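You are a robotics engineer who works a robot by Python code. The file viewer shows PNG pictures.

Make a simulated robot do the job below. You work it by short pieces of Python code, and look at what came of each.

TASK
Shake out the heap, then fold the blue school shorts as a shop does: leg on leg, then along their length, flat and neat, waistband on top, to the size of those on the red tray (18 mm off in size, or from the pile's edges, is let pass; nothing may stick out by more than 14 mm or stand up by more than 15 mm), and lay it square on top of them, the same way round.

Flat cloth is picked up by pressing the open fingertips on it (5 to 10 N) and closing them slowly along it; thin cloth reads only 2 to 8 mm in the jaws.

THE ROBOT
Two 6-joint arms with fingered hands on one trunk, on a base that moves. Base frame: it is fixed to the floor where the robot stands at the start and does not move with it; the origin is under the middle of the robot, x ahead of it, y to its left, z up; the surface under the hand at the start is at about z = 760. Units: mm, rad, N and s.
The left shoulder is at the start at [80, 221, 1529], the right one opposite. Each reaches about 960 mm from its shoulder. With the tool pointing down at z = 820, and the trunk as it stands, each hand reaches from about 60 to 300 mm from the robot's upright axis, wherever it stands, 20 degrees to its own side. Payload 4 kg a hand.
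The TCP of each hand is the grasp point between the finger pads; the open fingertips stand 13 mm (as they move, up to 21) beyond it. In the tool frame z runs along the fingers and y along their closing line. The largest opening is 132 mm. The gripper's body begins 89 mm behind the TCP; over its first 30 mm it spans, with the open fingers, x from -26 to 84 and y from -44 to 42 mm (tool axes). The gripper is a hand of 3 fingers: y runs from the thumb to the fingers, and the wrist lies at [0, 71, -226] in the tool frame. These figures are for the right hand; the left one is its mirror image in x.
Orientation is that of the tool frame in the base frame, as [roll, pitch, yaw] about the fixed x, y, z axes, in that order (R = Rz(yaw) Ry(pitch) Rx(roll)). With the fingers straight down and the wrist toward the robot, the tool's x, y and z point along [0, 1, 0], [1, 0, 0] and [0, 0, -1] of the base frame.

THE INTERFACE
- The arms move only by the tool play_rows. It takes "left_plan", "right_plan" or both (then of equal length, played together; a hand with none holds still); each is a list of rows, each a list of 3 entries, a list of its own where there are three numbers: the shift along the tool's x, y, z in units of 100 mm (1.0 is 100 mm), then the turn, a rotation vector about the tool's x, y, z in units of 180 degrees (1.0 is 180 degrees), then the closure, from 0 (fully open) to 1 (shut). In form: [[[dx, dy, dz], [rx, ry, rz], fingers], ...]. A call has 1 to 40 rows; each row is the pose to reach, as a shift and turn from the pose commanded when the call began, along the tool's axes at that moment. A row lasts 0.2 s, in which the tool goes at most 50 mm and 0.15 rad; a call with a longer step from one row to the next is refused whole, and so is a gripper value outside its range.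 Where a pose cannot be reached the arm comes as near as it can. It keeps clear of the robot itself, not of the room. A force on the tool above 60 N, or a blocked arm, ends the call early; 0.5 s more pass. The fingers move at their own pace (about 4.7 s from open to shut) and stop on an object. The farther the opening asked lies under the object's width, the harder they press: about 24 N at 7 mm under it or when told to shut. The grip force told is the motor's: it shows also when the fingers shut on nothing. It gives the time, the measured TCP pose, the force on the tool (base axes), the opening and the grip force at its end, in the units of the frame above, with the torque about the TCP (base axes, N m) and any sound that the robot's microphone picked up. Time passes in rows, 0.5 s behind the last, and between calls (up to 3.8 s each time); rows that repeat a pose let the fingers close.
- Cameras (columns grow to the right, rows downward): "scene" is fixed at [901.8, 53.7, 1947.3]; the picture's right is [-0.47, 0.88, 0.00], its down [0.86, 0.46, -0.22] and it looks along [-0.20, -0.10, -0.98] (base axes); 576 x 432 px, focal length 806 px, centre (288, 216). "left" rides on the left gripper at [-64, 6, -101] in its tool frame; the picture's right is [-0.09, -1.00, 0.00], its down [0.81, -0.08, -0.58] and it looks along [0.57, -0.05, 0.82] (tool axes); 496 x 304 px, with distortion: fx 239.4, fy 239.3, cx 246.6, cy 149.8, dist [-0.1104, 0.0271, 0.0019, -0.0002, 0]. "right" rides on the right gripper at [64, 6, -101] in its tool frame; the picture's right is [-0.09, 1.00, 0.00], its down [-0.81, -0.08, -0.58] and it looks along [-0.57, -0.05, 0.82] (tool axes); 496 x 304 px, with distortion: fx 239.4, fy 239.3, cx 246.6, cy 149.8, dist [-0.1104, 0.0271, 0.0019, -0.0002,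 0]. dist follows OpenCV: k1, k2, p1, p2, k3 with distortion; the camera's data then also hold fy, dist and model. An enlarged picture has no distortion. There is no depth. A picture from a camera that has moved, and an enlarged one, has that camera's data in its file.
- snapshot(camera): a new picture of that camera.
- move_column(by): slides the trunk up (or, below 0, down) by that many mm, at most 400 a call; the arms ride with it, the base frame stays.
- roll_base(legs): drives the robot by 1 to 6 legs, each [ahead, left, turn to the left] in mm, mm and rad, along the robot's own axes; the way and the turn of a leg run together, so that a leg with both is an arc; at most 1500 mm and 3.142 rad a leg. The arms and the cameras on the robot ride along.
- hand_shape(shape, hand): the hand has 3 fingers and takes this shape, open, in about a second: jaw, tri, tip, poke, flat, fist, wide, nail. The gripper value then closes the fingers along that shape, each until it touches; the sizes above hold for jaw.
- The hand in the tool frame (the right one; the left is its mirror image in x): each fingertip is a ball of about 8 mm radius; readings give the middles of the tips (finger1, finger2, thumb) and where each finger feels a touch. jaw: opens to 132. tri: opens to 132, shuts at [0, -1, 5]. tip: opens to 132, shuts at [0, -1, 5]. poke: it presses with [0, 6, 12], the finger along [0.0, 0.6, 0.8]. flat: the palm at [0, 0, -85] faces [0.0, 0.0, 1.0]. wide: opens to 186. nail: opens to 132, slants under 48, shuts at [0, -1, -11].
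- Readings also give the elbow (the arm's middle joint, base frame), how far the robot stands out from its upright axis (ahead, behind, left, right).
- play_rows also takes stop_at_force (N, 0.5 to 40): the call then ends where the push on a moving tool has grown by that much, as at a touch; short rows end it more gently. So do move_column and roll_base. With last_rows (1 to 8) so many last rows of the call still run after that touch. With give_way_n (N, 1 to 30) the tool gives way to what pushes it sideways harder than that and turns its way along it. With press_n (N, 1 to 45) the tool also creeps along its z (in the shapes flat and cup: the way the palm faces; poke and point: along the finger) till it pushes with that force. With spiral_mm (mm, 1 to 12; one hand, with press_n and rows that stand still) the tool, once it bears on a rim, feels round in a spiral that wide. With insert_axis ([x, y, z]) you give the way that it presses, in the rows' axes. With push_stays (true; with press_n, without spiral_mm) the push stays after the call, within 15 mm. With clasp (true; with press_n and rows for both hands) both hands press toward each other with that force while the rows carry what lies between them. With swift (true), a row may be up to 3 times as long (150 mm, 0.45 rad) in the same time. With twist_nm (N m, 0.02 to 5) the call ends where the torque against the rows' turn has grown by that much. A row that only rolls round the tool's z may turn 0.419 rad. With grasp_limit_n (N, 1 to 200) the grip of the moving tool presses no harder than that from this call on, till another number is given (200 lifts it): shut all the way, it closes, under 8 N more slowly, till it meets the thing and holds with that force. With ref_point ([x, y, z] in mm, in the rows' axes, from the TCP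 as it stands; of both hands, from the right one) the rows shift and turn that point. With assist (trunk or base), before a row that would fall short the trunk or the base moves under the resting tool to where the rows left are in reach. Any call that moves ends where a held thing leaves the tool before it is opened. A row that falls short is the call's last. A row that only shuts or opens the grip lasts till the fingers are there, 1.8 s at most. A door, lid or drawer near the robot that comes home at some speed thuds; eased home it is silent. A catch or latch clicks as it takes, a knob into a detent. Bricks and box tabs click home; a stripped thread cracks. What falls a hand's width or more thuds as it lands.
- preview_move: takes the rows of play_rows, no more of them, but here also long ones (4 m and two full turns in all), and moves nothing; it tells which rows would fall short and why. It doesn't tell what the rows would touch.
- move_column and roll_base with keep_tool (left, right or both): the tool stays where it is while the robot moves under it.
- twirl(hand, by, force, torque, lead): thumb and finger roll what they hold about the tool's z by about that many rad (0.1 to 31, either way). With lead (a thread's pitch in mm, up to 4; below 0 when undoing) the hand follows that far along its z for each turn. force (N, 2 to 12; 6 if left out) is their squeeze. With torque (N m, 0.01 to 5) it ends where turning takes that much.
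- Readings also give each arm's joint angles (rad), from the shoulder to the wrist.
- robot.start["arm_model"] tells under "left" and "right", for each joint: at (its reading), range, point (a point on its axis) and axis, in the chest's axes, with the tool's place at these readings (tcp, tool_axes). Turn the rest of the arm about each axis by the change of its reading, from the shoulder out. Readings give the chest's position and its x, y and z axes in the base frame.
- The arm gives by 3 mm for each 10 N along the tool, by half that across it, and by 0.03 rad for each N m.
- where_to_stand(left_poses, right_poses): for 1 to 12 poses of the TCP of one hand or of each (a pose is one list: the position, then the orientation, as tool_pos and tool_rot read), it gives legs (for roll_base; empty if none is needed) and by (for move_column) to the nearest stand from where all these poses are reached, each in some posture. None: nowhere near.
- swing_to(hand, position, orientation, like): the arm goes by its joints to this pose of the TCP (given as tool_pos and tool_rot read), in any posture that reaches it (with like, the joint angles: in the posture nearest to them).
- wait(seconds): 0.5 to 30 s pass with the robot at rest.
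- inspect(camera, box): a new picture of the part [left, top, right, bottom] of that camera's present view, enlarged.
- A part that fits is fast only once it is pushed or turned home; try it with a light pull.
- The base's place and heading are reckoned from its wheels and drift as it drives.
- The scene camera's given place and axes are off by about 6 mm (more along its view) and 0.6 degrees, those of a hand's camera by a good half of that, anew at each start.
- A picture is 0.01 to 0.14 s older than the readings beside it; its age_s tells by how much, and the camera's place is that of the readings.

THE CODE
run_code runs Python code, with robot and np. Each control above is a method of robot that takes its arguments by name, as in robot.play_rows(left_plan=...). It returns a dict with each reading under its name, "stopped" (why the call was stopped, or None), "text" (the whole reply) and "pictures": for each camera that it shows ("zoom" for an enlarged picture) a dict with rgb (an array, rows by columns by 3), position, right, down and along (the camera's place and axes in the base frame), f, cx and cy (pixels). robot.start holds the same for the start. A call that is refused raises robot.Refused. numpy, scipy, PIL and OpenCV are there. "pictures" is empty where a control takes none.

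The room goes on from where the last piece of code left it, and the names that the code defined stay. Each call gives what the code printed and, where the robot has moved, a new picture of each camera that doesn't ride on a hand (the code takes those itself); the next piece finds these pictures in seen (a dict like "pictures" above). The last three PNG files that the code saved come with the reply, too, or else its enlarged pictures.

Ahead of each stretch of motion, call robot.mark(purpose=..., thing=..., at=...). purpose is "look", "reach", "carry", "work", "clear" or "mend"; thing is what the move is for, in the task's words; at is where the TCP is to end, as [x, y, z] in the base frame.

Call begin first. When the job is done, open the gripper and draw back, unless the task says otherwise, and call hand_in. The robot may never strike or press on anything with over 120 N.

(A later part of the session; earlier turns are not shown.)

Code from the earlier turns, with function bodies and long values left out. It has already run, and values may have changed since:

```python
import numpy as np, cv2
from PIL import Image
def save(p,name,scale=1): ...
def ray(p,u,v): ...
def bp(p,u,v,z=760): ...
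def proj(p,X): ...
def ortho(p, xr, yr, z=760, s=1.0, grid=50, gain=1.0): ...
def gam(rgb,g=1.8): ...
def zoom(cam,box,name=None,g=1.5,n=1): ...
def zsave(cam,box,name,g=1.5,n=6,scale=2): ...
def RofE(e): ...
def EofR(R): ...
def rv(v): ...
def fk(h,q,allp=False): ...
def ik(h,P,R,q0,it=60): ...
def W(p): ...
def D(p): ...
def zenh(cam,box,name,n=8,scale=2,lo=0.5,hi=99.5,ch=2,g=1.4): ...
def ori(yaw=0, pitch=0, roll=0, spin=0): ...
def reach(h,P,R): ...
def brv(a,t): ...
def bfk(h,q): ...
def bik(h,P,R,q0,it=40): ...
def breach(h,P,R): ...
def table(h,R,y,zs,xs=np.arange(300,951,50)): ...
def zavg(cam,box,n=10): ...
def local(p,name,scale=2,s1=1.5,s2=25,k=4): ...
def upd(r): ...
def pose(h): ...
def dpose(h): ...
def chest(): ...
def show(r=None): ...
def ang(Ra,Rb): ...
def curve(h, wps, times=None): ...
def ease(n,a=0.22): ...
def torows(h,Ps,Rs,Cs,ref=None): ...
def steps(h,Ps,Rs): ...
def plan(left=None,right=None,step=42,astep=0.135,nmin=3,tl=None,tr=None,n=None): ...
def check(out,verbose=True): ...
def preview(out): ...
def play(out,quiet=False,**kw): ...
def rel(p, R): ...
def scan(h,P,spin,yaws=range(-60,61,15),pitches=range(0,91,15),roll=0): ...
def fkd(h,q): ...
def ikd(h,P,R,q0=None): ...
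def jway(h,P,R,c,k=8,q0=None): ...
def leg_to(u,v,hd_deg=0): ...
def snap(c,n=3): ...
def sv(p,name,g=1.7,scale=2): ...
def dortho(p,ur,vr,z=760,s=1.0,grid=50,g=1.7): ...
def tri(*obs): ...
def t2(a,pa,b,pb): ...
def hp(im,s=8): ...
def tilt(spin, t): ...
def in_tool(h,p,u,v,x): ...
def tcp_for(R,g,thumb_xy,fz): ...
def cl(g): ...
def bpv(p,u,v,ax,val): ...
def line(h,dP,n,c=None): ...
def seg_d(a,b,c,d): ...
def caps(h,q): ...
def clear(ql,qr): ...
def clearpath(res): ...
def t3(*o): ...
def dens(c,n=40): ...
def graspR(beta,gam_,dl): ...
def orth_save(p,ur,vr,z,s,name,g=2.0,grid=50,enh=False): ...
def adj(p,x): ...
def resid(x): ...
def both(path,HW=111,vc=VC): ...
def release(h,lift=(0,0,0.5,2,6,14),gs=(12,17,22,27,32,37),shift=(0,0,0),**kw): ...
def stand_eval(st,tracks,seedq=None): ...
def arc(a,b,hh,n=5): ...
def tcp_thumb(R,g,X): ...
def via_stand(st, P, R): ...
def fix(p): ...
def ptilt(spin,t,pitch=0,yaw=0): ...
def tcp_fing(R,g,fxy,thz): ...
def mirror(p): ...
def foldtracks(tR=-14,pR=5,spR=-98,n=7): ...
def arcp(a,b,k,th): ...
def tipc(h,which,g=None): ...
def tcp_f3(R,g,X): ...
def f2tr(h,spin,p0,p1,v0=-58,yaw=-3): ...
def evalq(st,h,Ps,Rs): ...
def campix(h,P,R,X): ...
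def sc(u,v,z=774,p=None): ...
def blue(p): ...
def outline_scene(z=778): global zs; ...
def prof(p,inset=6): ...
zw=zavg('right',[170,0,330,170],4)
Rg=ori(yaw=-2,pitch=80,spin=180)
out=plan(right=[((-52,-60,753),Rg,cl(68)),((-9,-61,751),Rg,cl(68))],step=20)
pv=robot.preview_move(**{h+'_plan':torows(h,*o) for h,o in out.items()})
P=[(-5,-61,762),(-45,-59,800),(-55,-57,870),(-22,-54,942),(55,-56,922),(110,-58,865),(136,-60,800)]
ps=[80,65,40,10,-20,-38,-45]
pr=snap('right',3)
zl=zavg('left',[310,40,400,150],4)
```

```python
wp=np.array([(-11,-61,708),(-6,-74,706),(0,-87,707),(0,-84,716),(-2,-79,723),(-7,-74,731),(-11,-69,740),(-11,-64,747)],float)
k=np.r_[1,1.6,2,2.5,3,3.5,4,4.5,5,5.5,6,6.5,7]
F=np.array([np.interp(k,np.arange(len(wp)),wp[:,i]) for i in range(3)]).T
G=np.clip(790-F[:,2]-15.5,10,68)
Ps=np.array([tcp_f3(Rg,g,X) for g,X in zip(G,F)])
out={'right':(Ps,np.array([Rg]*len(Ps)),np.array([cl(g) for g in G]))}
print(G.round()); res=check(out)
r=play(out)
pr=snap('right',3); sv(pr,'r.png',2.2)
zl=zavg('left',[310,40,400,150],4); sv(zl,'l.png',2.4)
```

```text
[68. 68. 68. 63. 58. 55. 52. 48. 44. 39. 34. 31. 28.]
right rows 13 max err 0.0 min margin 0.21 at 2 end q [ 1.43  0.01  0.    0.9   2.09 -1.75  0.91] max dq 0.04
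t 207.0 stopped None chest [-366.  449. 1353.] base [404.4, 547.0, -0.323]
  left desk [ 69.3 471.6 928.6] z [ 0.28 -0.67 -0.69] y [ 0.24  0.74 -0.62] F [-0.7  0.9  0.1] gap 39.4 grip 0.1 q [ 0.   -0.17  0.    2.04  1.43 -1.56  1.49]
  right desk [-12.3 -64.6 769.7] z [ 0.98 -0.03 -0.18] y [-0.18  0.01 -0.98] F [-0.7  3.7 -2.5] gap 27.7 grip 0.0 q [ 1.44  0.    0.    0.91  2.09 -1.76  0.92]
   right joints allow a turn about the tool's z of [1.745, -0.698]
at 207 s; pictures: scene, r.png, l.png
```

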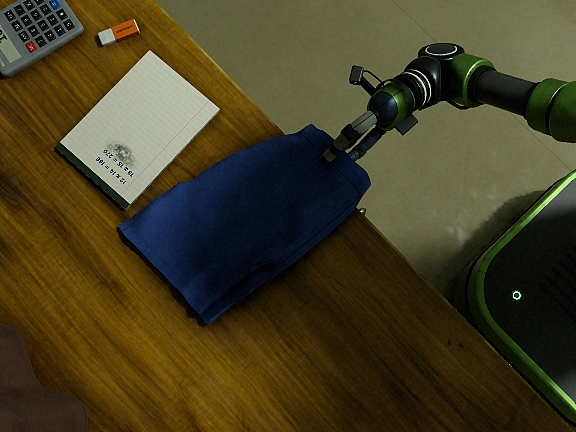

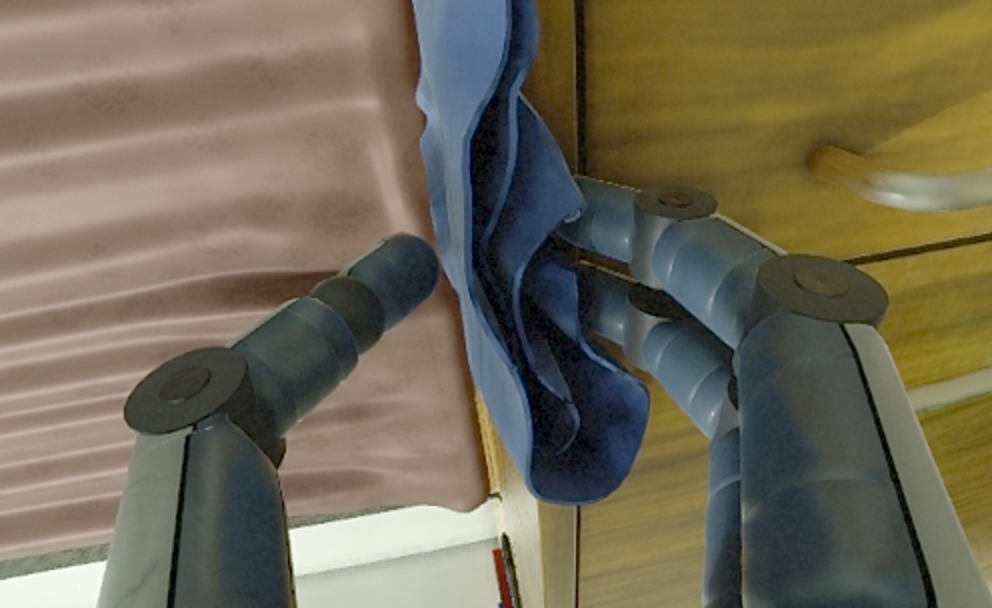

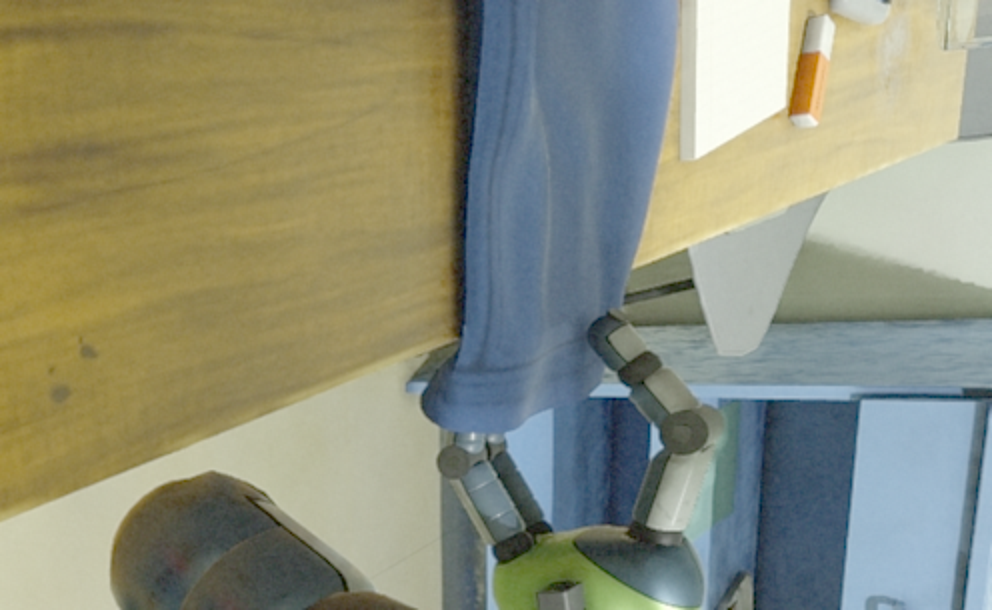

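```python
F=np.array([(-13,-69,748),(-16,-75,749),(-18,-81,750),(-19,-85,751)],float); G=np.array([27,26,25,24.])
Ps=np.array([tcp_f3(Rg,g,X) for g,X in zip(G,F)])
robot.mark(purpose='mend',thing='waistband corner of the blue shorts',at=W(Ps[-1]).tolist())
r=play({'right':(Ps,np.array([Rg]*len(Ps)),np.array([cl(g) for g in G]))})
pr=snap('right',3); sv(pr,'r.png',2.2)
zw2=zavg('right',[190,40,350,240],4); sv(zw2,'r2.png',2.6)
zs=fix(zavg('scene',[220,90,420,240],4)); Image.fromarray(dortho(zs,(-70,70),(-160,40),762,4,10,2.4)).save('o.png')
```

```text
t 208.5 stopped None chest [-366.  449. 1353.] base [404.4, 547.0, -0.323]
  left desk [ 69.3 471.5 928.6] z [ 0.28 -0.67 -0.69] y [ 0.24  0.74 -0.62] F [-0.6  0.8  0.4] gap 39.4 grip 0.2 q [ 0.   -0.17  0.    2.04  1.43 -1.56  1.49]
  right desk [-20.7 -84.5 770.9] z [ 0.98 -0.03 -0.18] y [-0.18  0.01 -0.98] F [-1.   3.9 -2.5] gap 23.4 grip 0.0 q [ 1.48  0.06  0.    0.85  2.07 -1.79  0.93]
   right joints allow a turn about the tool's z of [1.745, -0.524]
at 209 s; pictures: scene, r.png, r2.png, o.png
```

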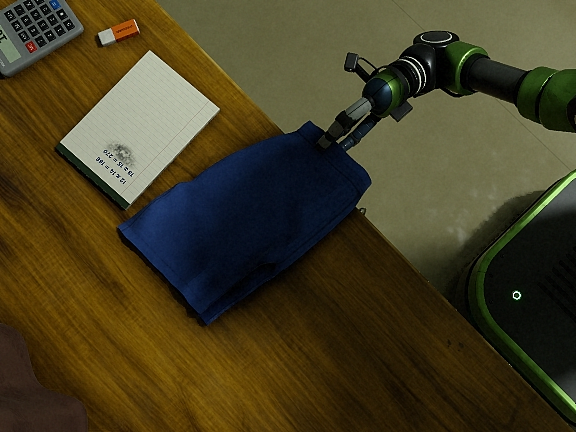

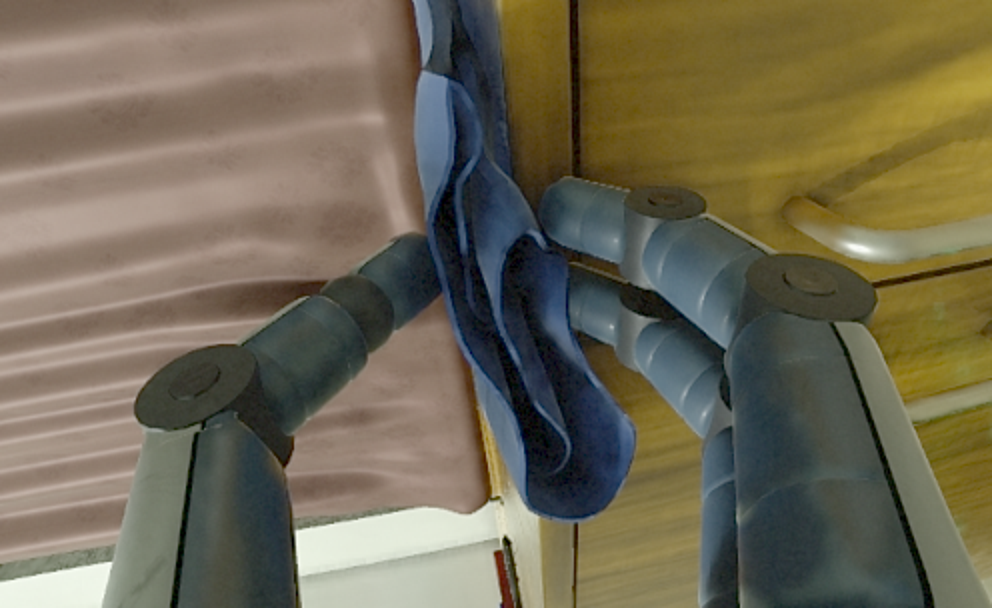

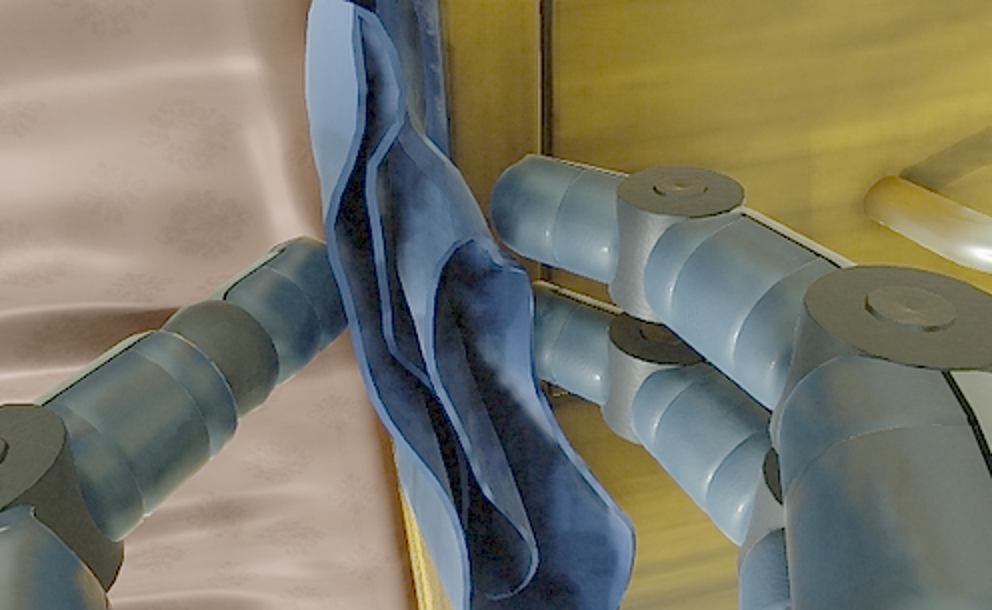

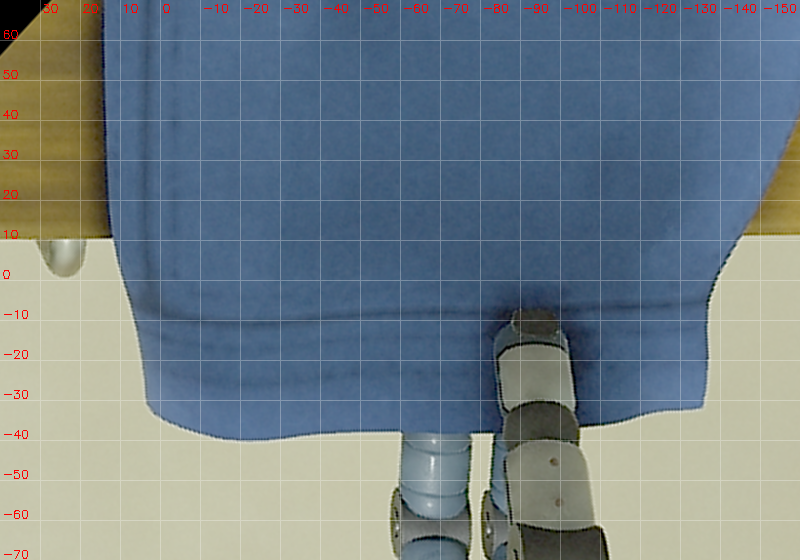

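```python
def f2tr2(v0=-62,yaw=-2,p1=-40):
    P=[(-20,-127,765),(-20,-94,788),(-8,v0,750),(-45,v0,800),(-55,v0,870),(-22,v0,942),(55,v0,922),(110,v0,865),(145,v0,800)]
    ps=[80,80,80,65,40,10,-18,-32,p1]
    return np.array(P,float),[ori(yaw=yaw,pitch=p,spin=180) for p in ps]
best=[]
for u in (-340,-366,-400,-440):
  for v in (300,340,380,420,450):
    for hd in (-35,-25,-15,0):
      if hd!=0 and u>-360: continue
      for hz in (1300,1353):
        st=(u,v,hd,hz); Ps,Rs=f2tr2(); q,m=evalq(st,'right',Ps,Rs)
        if m.min()<0.08 or q[:,1].min()<-0.38 or q[:,6].min()<0: continue
        for tl0,yw in ((25,20),(35,20),(45,20)):
            Rl=ptilt(90,tl0,yaw=yw); ql,ml=evalq(st,'left',[(30,-80,785)],[Rl])
            if ml[0]>0.15: best.append((tl0,-round(m.min(),2),u,v,hd,hz,round(q[:,1].min(),2),round(ml[0],2),clear(ql[0],q[1])[0])); break
best.sort(); print(len(best)); [print([float(x) for x in b]) for b in best[:20]]
print(evalq((-366,449,0.6,1353),'right',*f2tr2())[1].round(2))
```

```text
4
[25.0, -0.11, -440.0, 380.0, 0.0, 1300.0, -0.37, 0.38, 5.0]
[35.0, -0.18, -366.0, 420.0, -15.0, 1353.0, -0.32, 0.63, 5.0]
[35.0, -0.14, -400.0, 380.0, -15.0, 1300.0, -0.37, 0.3, 5.0]
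[45.0, -0.1, -366.0, 420.0, -15.0, 1300.0, -0.31, 0.24, 5.0]
[0.17 0.26 0.21 0.32 0.41 0.34 0.18 0.28 0.34]
at 209 s; pictures: none, as the robot has not moved
```

```python
F=np.array([(-19,-93,751),(-19,-103,752),(-19,-113,753),(-18,-122,753),(-17,-127,753)],float); G=np.array([26,28,28,28,28.])
Ps=np.array([tcp_f3(Rg,g,X) for g,X in zip(G,F)])
robot.mark(purpose='mend',thing='upper waist corner of the blue shorts: bring it onto the lower one',at=W(Ps[-1]).tolist())
out={'right':(Ps,np.array([Rg]*len(Ps)),np.array([cl(g) for g in G]))}; check(out)
r=play(out)
pr=snap('right',3); sv(pr,'r.png',2.2)
zs=fix(zavg('scene',[220,90,420,240],4)); Image.fromarray(dortho(zs,(-70,70),(-160,40),762,4,10,2.4)).save('o.png')
```

```text
right rows 5 max err 0.0 min margin 0.21 at 4 end q [ 1.48  0.2   0.    0.68  2.06 -1.8   0.9 ] max dq 0.05
t 210.0 stopped None chest [-366.  449. 1353.] base [404.4, 547.0, -0.323]
  left desk [ 69.4 471.4 928.5] z [ 0.28 -0.67 -0.69] y [ 0.24  0.74 -0.62] F [-0.7  0.9  0.4] gap 39.4 grip 0.1 q [ 0.   -0.17  0.    2.04  1.43 -1.56  1.49]
  right desk [ -18.1 -127.1  775.1] z [ 0.98 -0.03 -0.17] y [-0.17  0.01 -0.99] F [-1.   4.5 -3.1] gap 26.9 grip 0.1 q [ 1.48  0.2   0.    0.68  2.06 -1.81  0.91]
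   right joints allow a turn about the tool's z of [1.745, -0.349]
at 210 s; pictures: scene, r.png, o.png
```

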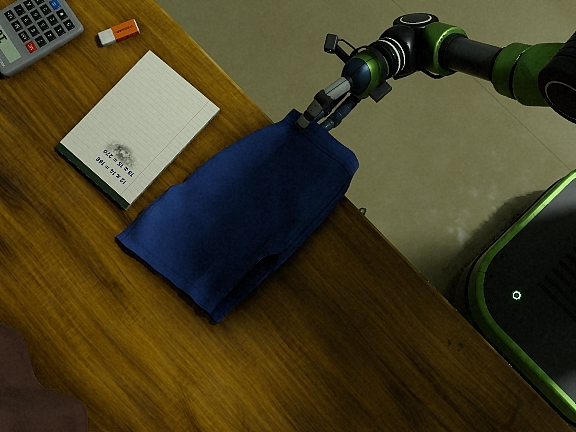

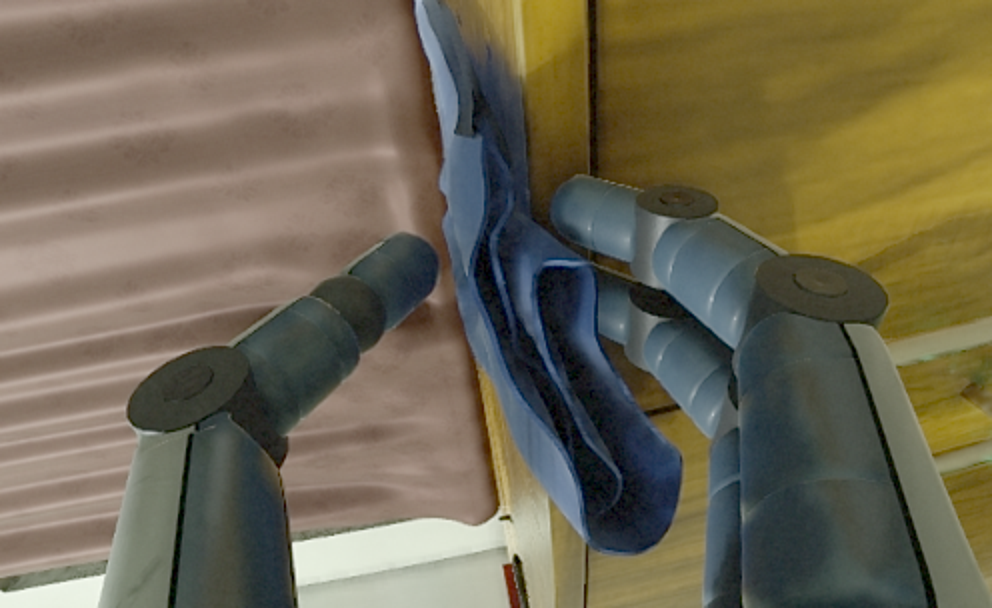

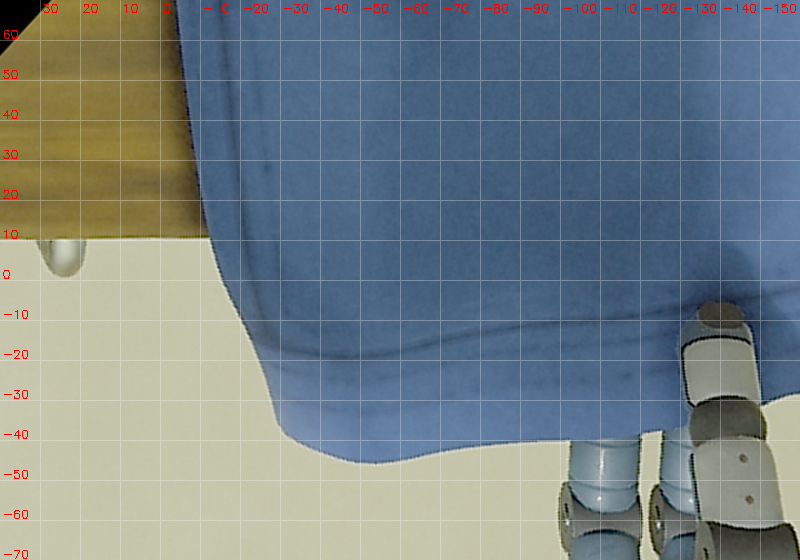

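```python
F=np.array([(-19,-127,747),(-19,-127,741),(-18,-127,735),(-16,-127,729),(-13,-127,723),(-10,-127,717),(-8,-127,711),(-8,-127,705)],float); G=np.array([32,37.5,43,48.5,54,59.5,65,70.])
Ps=np.array([tcp_f3(Rg,g,X) for g,X in zip(G,F)])
out={'right':(Ps,np.array([Rg]*len(Ps)),np.array([cl(g) for g in G]))}; check(out)
pv=robot.preview_move(**{h+'_plan':torows(h,*o) for h,o in out.items()}); print(pv['text'][:300])
```

```text
right rows 8 max err 5.4 min margin 0.00 at 7 end q [ 1.44  0.5   0.    0.03  1.98 -1.94  0.54] max dq 0.17
right hand would fall short: row 8 (row 8: the arm is stretched; short by 5.0 mm and 0.0 rad; the last pose is in reach with the trunk moved by -100.0 mm; with assist the robot looks for a place from which the rows are in reach)
right fingertips at the last pose, as now bent (base frame): [[550.0, -
at 210 s; pictures: scene
```

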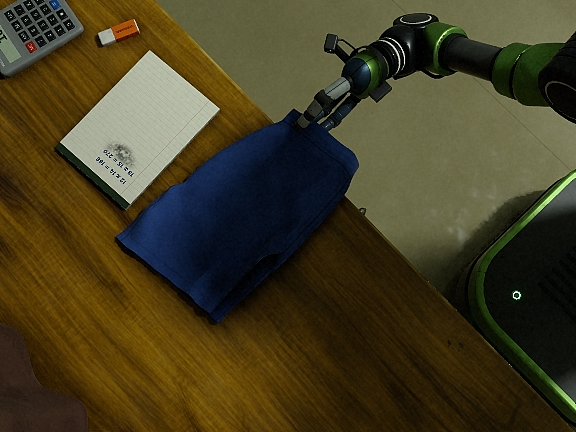

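```python
pt=np.linspace(79,72,8); Rs_=[ori(yaw=-2,pitch=p,spin=180) for p in pt]
G=np.array([32,37.5,43,48.5,54,59.5,65,70.5])
Ps=np.array([tcp_f3(R,g,X) for R,g,X in zip(Rs_,G,F)])
print(np.array([P+R@[0,-g/2-8.6,4.2] for P,R,g in zip(Ps,Rs_,G)]).round())
out={'right':(Ps,np.array(Rs_),np.array([cl(g) for g in G]))}; check(out)
pv=robot.preview_move(**{h+'_plan':torows(h,*o) for h,o in out.items()}); print(pv['text'][:200])
if 'every row is in reach' in pv['text']:
    r=play(out)
    pr=snap('right',3); sv(pr,'r.png',2.2)
    zs=fix(zavg('scene',[90,90,480,382],4)); Image.fromarray(dortho(zs,(-70,330),(-260,80),768,2.4,20,2.4)).save('o.png')
```

```text
[[ -11. -127.  795.]
 [  -9. -127.  794.]
 [  -6. -127.  793.]
 [  -1. -128.  792.]
 [   4. -128.  791.]
 [  10. -128.  790.]
 [  15. -128.  789.]
 [  18. -128.  788.]]
right rows 8 max err 0.0 min margin 0.22 at 0 end q [ 1.43  0.19  0.    0.72  1.98 -1.67  0.89] max dq 0.02
every row is in reach
right fingertips at the last pose, as now bent (base frame): [[553.0, -131.0, 726.0], [561.0, -108.0, 726.0], [569.0, -124.0, 769.0]]
t 212.0 stopped None chest [-366.  449. 1353.] base [404.4, 547.0, -0.323]
  left desk [ 69.4 471.4 928.5] z [ 0.28 -0.67 -0.69] y [ 0.24  0.74 -0.62] F [-0.8  0.9  0.3] gap 39.4 grip 0.1 q [ 0.   -0.17  0.    2.04  1.43 -1.56  1.49]
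  right desk [ 4.000e-01 -1.267e+02  7.479e+02] z [ 0.95 -0.03 -0.31] y [-0.31  0.01 -0.95] F [-0.9  3.8 -1.3] gap 69.4 grip 0.2 q [ 1.44  0.18  0.    0.72  1.98 -1.68  0.89]
   right joints allow a turn about the tool's z of [1.745, -4.363]
at 212 s; pictures: scene, r.png, o.png
```

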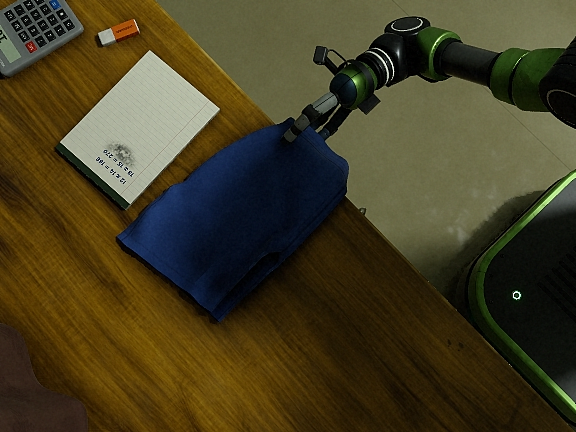

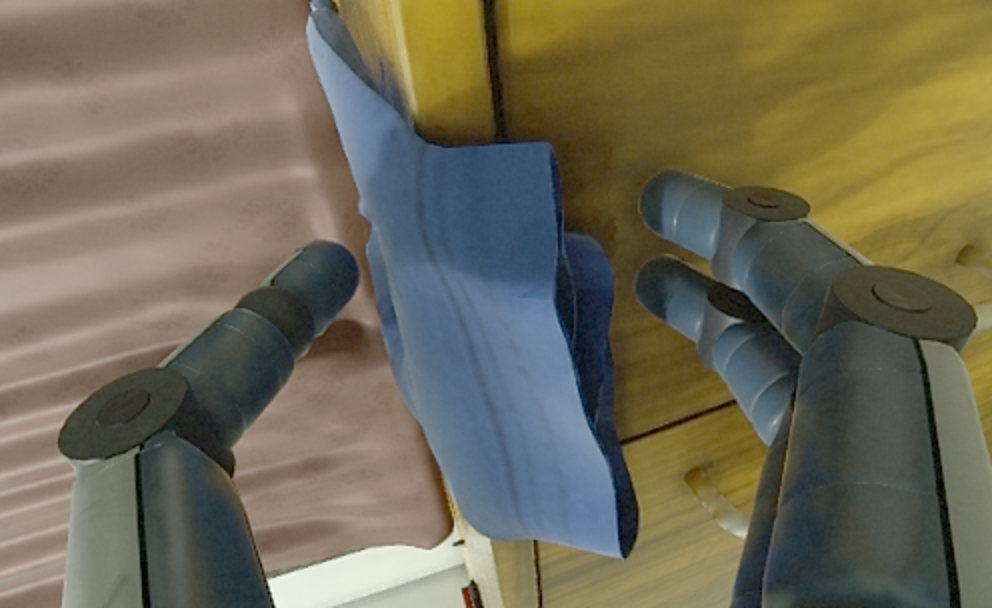

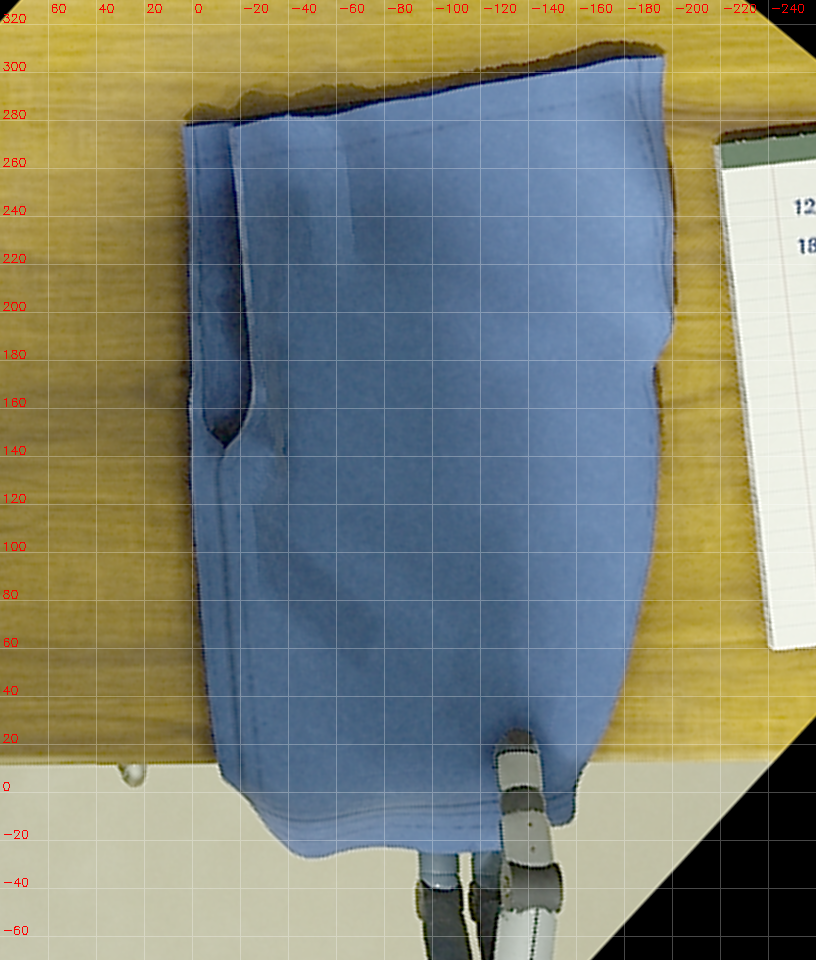

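```python
for x in ((600,245),(613,280),(612,350),(614,430),(638,510),(625,557),(551,143),(555,295),(600,440)):
    print(x,[bpv(pr,x[0]/2,x[1]/2,0,u_).tolist() for u_ in (5,-5,-15,-25)])
def from_tips(f,t,yaw=-2):
    d=np.array(t,float)-f; n=np.linalg.norm(d); p=np.degrees(np.arctan2(d[2],d[0]))-np.degrees(np.arctan2(1,n)); R=ori(yaw=yaw,pitch=p,spin=180); g=n-16.4
    return tcp_f3(R,g,f),R,g
for f,t in (((-8,-127,703),(18,-128,790)),((-6,-72,697),(22,-73,786)),((-6,-72,697),(21,-73,772)),((-5,-72,700),(45,-74,772))):
    P,R,g=from_tips(np.array(f,float),t); print(P.round(),round(g),(P+R@[0,-g/2-8.6,4.2]).round(1),evalq((-366,449,0.6,1353),'right',[P],[R]))
```

```text
(600, 245) [[5.0, -126.5, 715.6], [-5.0, -132.4, 721.1], [-15.0, -138.3, 726.7], [-25.0, -144.2, 732.2]]
(613, 280) [[5.0, -114.1, 711.1], [-5.0, -121.1, 717.1], [-15.0, -128.2, 723.0], [-25.0, -135.3, 729.0]]
(612, 350) [[5.0, -87.6, 710.3], [-5.0, -97.2, 716.3], [-15.0, -106.9, 722.4], [-25.0, -116.5, 728.4]]
(614, 430) [[5.0, -48.4, 707.5], [-5.0, -61.8, 713.8], [-15.0, -75.2, 720.1], [-25.0, -88.6, 726.4]]
(638, 510) [[5.0, 13.2, 691.6], [-5.0, -6.1, 699.4], [-15.0, -25.4, 707.3], [-25.0, -44.7, 715.1]]
(625, 557) [[5.0, 53.0, 695.1], [-5.0, 29.8, 702.6], [-15.0, 6.7, 710.1], [-25.0, -16.4, 717.6]]
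(551, 143) [[5.0, -156.7, 728.9], [-5.0, -159.7, 733.2], [-15.0, -162.6, 737.4], [-25.0, -165.6, 741.7]]
(555, 295) [[5.0, -114.2, 729.4], [-5.0, -121.3, 733.6], [-15.0, -128.3, 737.8], [-25.0, -135.4, 742.1]]
(600, 440) [[5.0, -45.5, 713.1], [-5.0, -59.2, 718.9], [-15.0, -72.8, 724.7], [-25.0, -86.5, 730.5]]
[   0. -127.  748.] 74 [  18.  -127.9  790. ] (array([[ 1.43476955,  0.19955834,  0.        ,  0.68334277,  1.98683235,
        -1.68549074,  0.87061278]]), array([0.32163926]))
[  3. -72. 743.] 77 [ 22. -73. 786.] (array([[ 1.39781498,  0.02042257,  0.        ,  0.91326974,  2.00157066,
        -1.62914247,  0.90411539]]), array([0.37798753]))
[  3. -72. 736.] 63 [ 21.  -72.9 772. ] (array([[ 1.39815242,  0.01143167,  0.        ,  0.93664867,  1.9682892 ,
        -1.597468  ,  0.91597936]]), array([0.409662]))
[ 16. -73. 738.] 71 [ 45.  -73.7 772. ] (array([[ 1.31941035, -0.09521518,  0.        ,  1.27630979,  1.75828226,
        -1.32754128,  1.14640589]]), array([0.54808965]))
at 212 s; pictures: none, as the robot has not moved
```

```python
FT=[((-8,-118,702),(18,-119,790)),((-7,-100,700),(20,-101,790)),((-7,-82,699),(21,-83,789)),((-6,-72,699),(21,-73,786)),((-6,-72,699),(21,-73,781)),((-6,-72,699),(21,-73,776)),((-6,-72,699),(21,-73,772.5)),((-6,-72,699),(21,-73,772.5))]
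def ft_out(FT):
    x=[from_tips(np.array(f,float),t) for f,t in FT]; return {'right':(np.array([a[0] for a in x]),np.array([a[1] for a in x]),np.array([cl(a[2]) for a in x]))}
out=ft_out(FT); check(out)
robot.mark(purpose='mend',thing='blue shorts: slide the hanging waist back onto the desk',at=W([16,-73,738]).tolist())
r=play(out); print(r.get('right_touch'))
pr=snap('right',3); sv(pr,'r.png',2.2)
```

```text
right rows 8 max err 0.0 min margin 0.33 at 0 end q [ 1.39  0.    0.    0.96  1.97 -1.59  0.93] max dq 0.09
t 214.5 stopped None chest [-366.  449. 1353.] base [404.4, 547.0, -0.323]
  left desk [ 69.3 471.6 928.5] z [ 0.28 -0.67 -0.69] y [ 0.24  0.74 -0.62] F [-0.9  1.1  0.1] gap 39.4 grip 0.1 q [ 0.   -0.17  0.    2.04  1.43 -1.56  1.49]
  right desk [  2.6 -72.2 737.2] z [ 0.93 -0.03 -0.36] y [-0.36  0.01 -0.93] F [-0.7  2.9 -1.8] gap 62.8 grip 0.1 q [ 1.4   0.    0.    0.97  1.96 -1.6   0.94]
   right joints allow a turn about the tool's z of [1.571, -4.363]
None
at 215 s; pictures: scene, r.png
```

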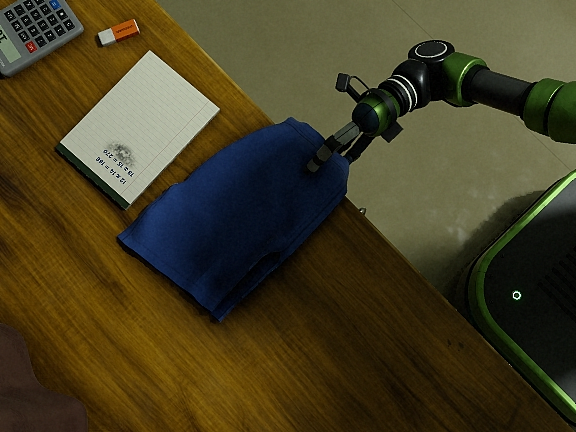

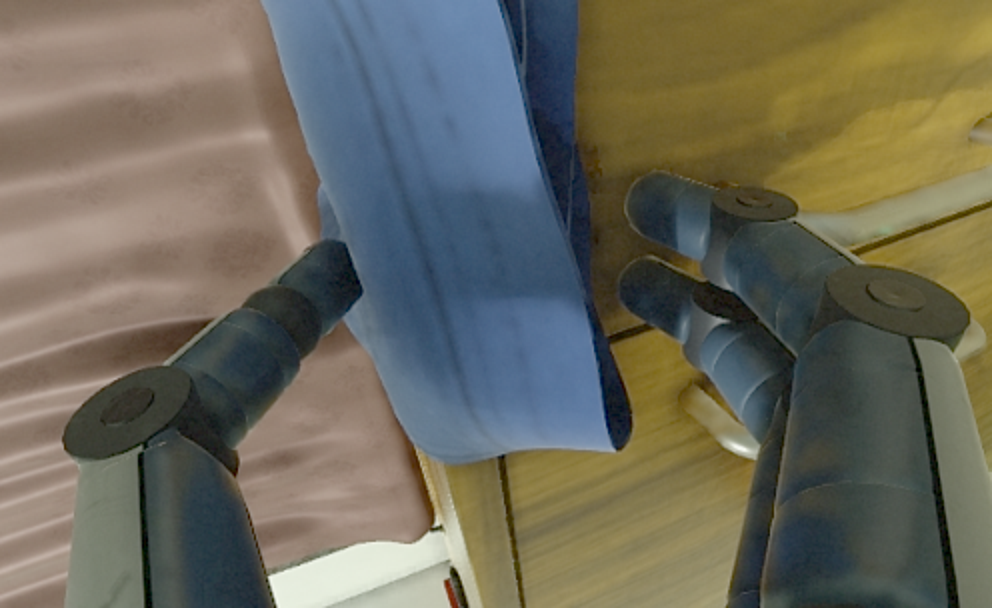

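```python
FT=[((-6,-72,698),(21,-73,770.7)),((-6,-72,699),(24,-73,770.7)),((-6,-72,700),(29,-73,770.7)),((-5,-72,702),(35,-73,770.7)),((-5,-72,704),(41,-73.5,770.7)),((-5,-72,706),(45,-74,770.7)),((-5,-72,707),(47,-74,770.7))]
out=ft_out(FT); check(out); print([round(from_tips(np.array(f,float),t)[2],1) for f,t in FT])
r=play(out); print(r.get('right_touch'))
pr=snap('right',3); sv(pr,'r.png',2.2)
zs=fix(zavg('scene',[90,90,480,382],4)); Image.fromarray(dortho(zs,(-70,350),(-260,80),768,2.4,20,2.4)).save('o.png')
zl=zavg('left',[310,20,400,130],4); sv(zl,'l.png',2.4)
```

```text
right rows 7 max err 0.0 min margin 0.42 at 0 end q [ 1.29 -0.12  0.    1.36  1.68 -1.26  1.23] max dq 0.09
[np.float64(61.2), np.float64(61.3), np.float64(62.5), np.float64(63.1), np.float64(64.6), np.float64(65.4), np.float64(65.9)]
t 216.7 stopped None chest [-366.  450. 1353.] base [404.4, 547.0, -0.323]
  left desk [ 69.3 472.  928.5] z [ 0.28 -0.67 -0.69] y [ 0.24  0.74 -0.62] F [-0.6  0.8  0.5] gap 39.4 grip 0.1 q [ 0.   -0.17  0.    2.04  1.43 -1.56  1.49]
  right desk [ 17.2 -73.1 742. ] z [ 0.77 -0.03 -0.64] y [-0.64  0.02 -0.77] F [-1.   3.2 -0.7] gap 65.5 grip 0.2 q [ 1.3  -0.12  0.    1.37  1.68 -1.27  1.23]
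   right joints allow a turn about the tool's z of [1.047, -4.712]
None
at 217 s; pictures: scene, r.png, o.png, l.png
```

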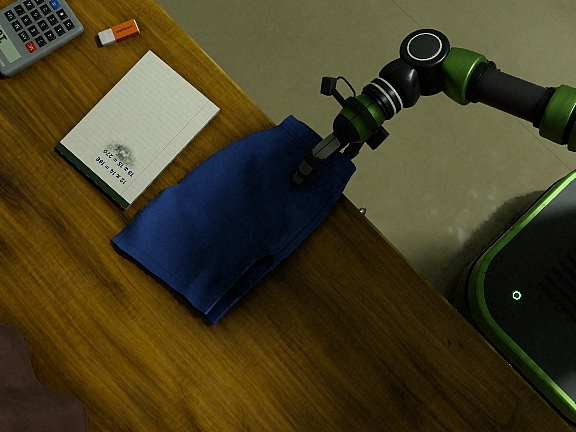

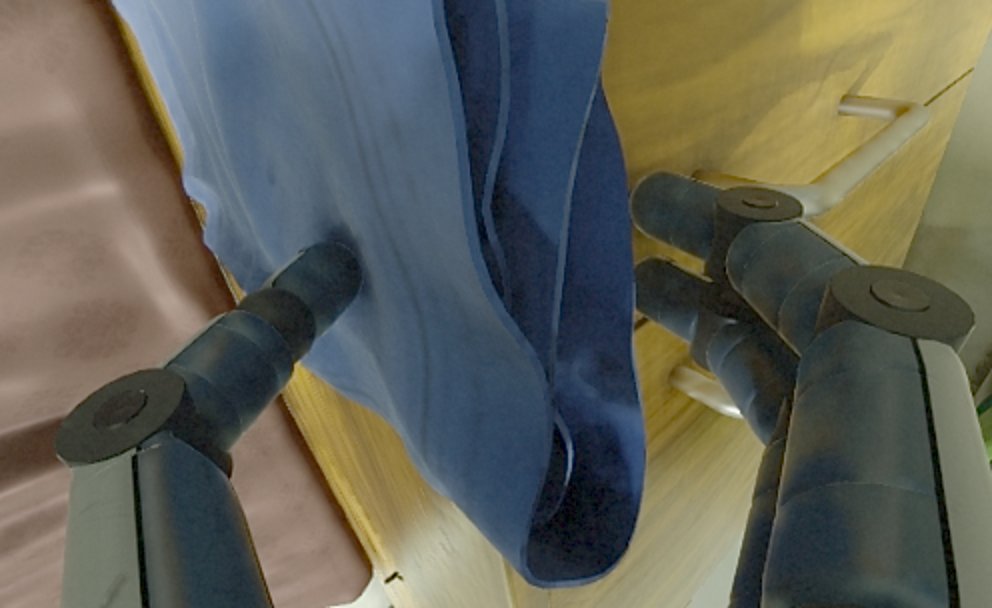

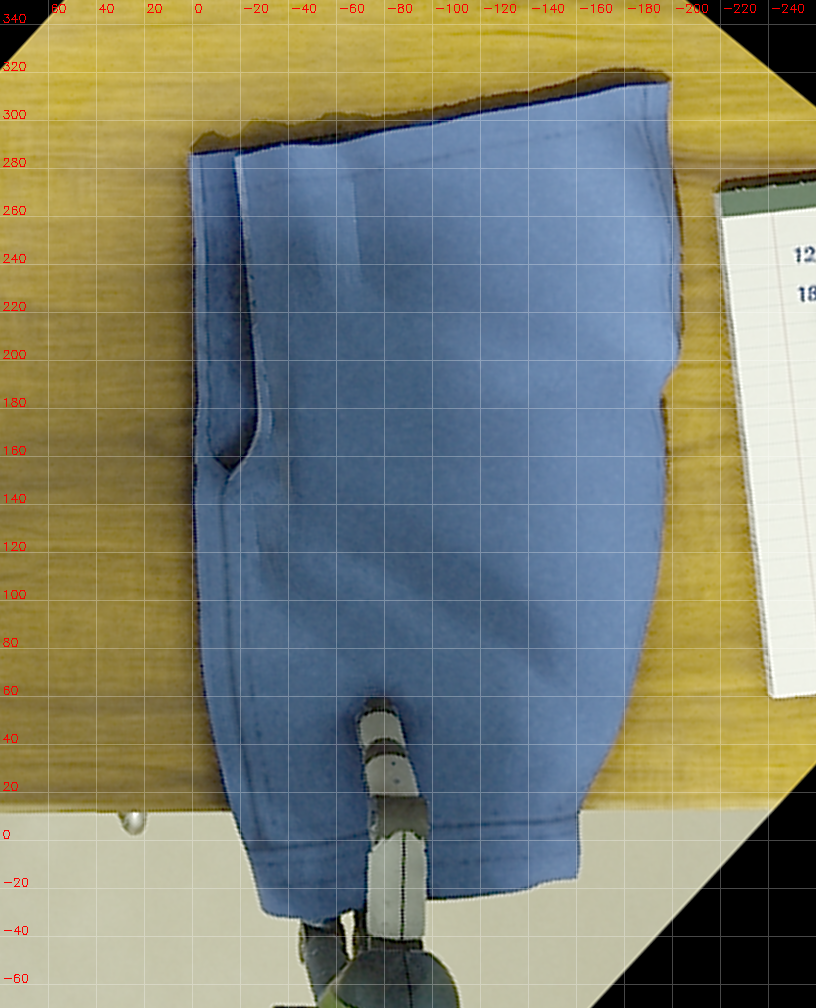

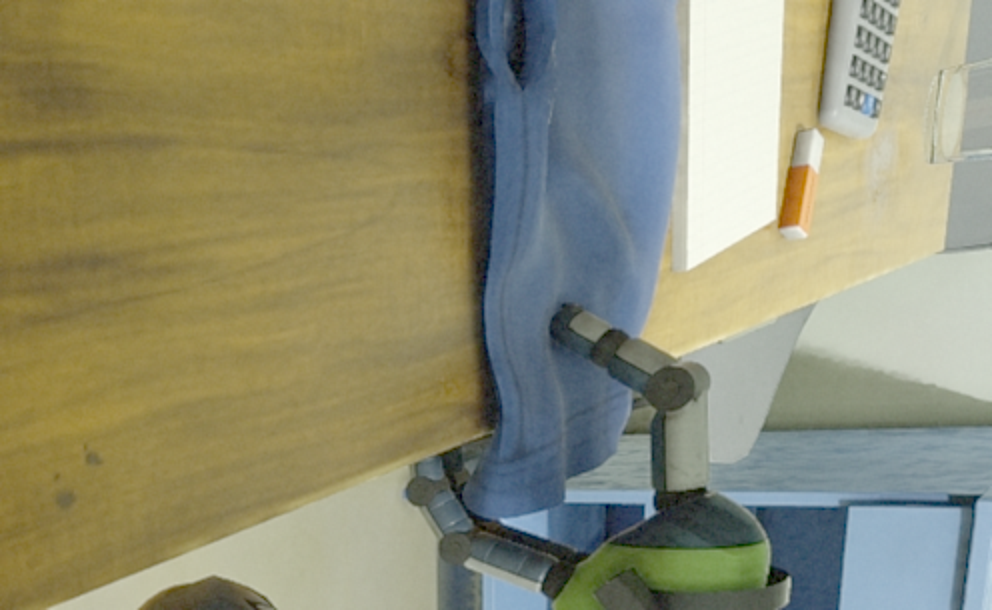

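```python
pr0=pr
FT=[((-5,-72,708),(47,-74,777)),((-5,-72,709),(44,-74,785)),((-4,-72,710),(36,-74,790)),((-3,-72,711),(27,-73,793)),((-2,-72,712),(19,-73,794)),((-2,-72,713),(15,-73,794))]
out=ft_out(FT); check(out); print([round(from_tips(np.array(f,float),t)[2],1) for f,t in FT])
robot.mark(purpose='reach',thing='waistband of the blue shorts',at=W([-8,-80,765]).tolist())
r=play(out)
pr=snap('right',3); sv(pr,'r.png',2.2)
zs=fix(zavg('scene',[220,90,420,240],4)); Image.fromarray(dortho(zs,(-70,70),(-190,10),762,4,10,2.4)).save('o.png')
zl=zavg('left',[310,40,400,150],4); sv(zl,'l.png',2.4)
```

```text
right rows 6 max err 0.0 min margin 0.29 at 5 end q [ 1.39  0.06  0.    0.83  2.07 -1.71  0.86] max dq 0.15
[np.float64(70.0), np.float64(74.0), np.float64(73.1), np.float64(70.9), np.float64(68.3), np.float64(66.4)]
t 218.5 stopped None chest [-366.  449. 1353.] base [404.4, 547.0, -0.323]
  left desk [ 69.4 471.7 928.6] z [ 0.28 -0.67 -0.69] y [ 0.24  0.74 -0.62] F [-0.4  0.8  0.2] gap 39.4 grip 0.1 q [ 0.   -0.17  0.    2.04  1.43 -1.56  1.49]
  right desk [  2.  -72.3 753.6] z [ 0.98 -0.03 -0.22] y [-0.22  0.   -0.98] F [-1.4  2.7 -2.5] gap 65.9 grip 0.0 q [ 1.4   0.06  0.    0.83  2.07 -1.73  0.87]
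   right joints allow a turn about the tool's z of [1.745, -4.363]
at 219 s; pictures: scene, r.png, o.png, l.png
```

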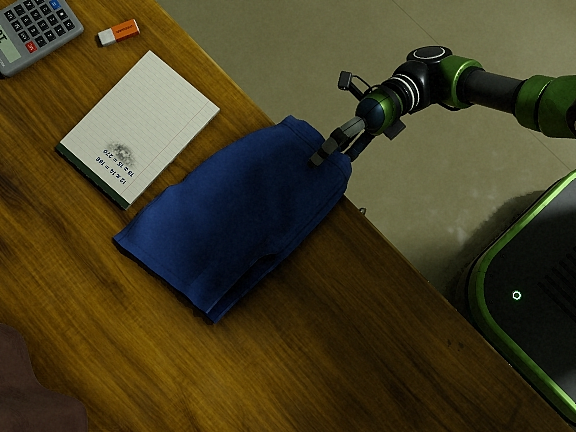

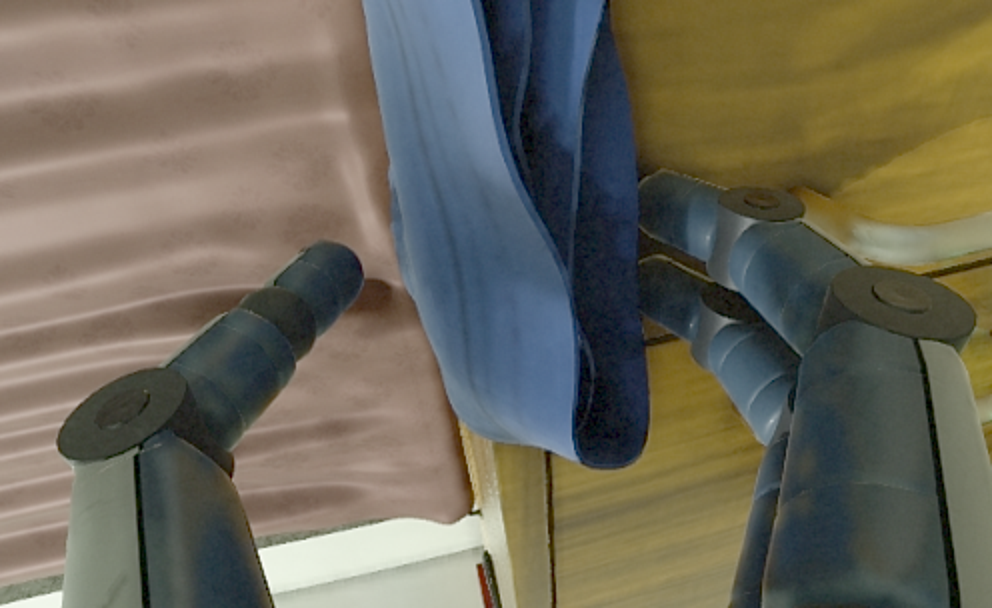

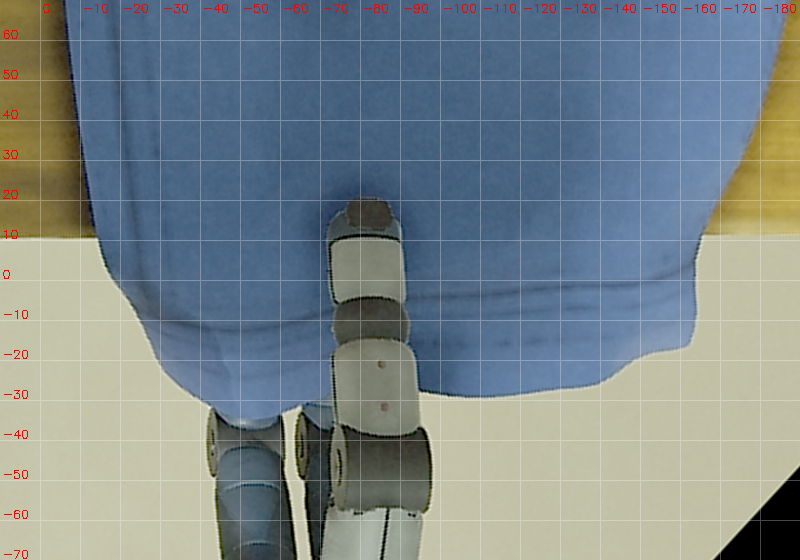

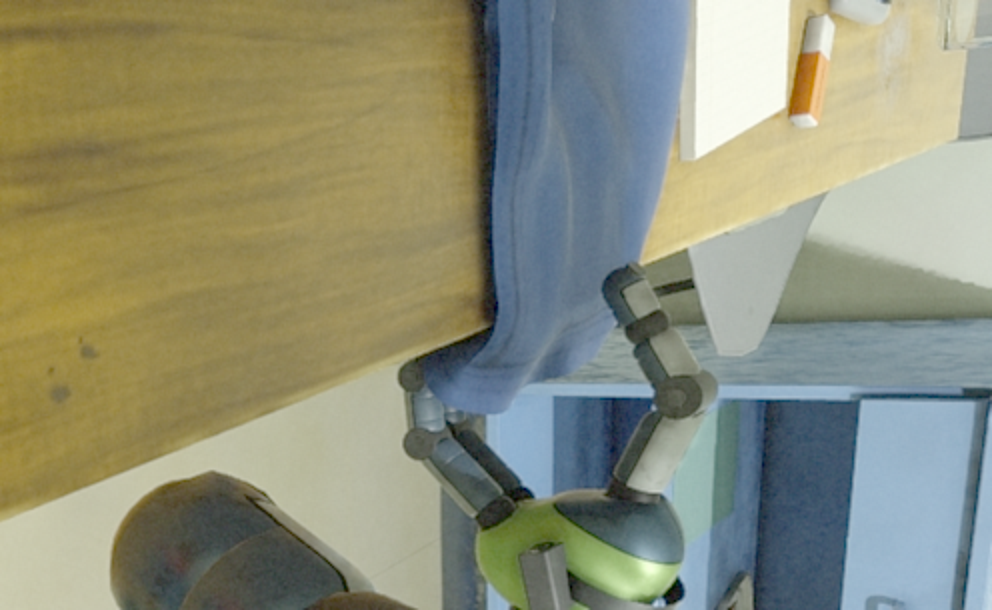

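```python
FT=[((-3,-72,708),(17,-73,793)),((-5,-76,704),(19,-77,792)),((-8,-92,703),(18,-93,792)),((-9,-115,703),(17,-116,792)),((-8,-138,704),(17,-139,792)),((-6,-153,708),(18,-154,792)),((-4,-158,714),(19,-159,792))]
out=ft_out(FT); check(out); print([round(from_tips(np.array(f,float),t)[2],1) for f,t in FT])
pv=robot.preview_move(**{h+'_plan':torows(h,*o) for h,o in out.items()}); print(pv['text'][:200])
if 'every row is in reach' in pv['text']:
    robot.mark(purpose='mend',thing='upper waist corner of the blue shorts: bring it onto the lower one',at=W([-5,-158,765]).tolist())
    r=play(out)
    pr=snap('right',3); sv(pr,'r.png',2.2)
    zs=fix(zavg('scene',[220,90,420,240],4)); Image.fromarray(dortho(zs,(-70,70),(-190,10),762,4,10,2.4)).save('o.png')
```

```text
right rows 7 max err 0.0 min margin 0.28 at 5 end q [ 1.43  0.32  0.    0.53  1.98 -1.7   0.84] max dq 0.15
[np.float64(70.9), np.float64(74.8), np.float64(76.3), np.float64(76.3), np.float64(75.1), np.float64(71.0), np.float64(64.9)]
every row is in reach
right fingertips at the last pose, as now bent (base frame): [[540.0, -159.0, 713.0], [549.0, -136.0, 713.0], [566.0, -156.0, 793.0]]
t 220.8 stopped None chest [-366.  449. 1353.] base [404.4, 547.0, -0.323]
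  left desk [ 69.3 471.2 928.5] z [ 0.28 -0.67 -0.69] y [ 0.24  0.74 -0.62] F [-0.8  0.6  0.6] gap 39.4 grip 0.1 q [ 0.   -0.17  0.    2.04  1.43 -1.56  1.49]
  right desk [   3.5 -158.6  753.7] z [ 0.95 -0.03 -0.3 ] y [-0.3   0.01 -0.95] F [-1.5  3.7 -2.1] gap 64.4 grip 0.0 q [ 1.44  0.31  0.    0.54  1.98 -1.71  0.85]
   right joints allow a turn about the tool's z of [1.745, -0.349]
at 221 s; pictures: scene, r.png, o.png
```

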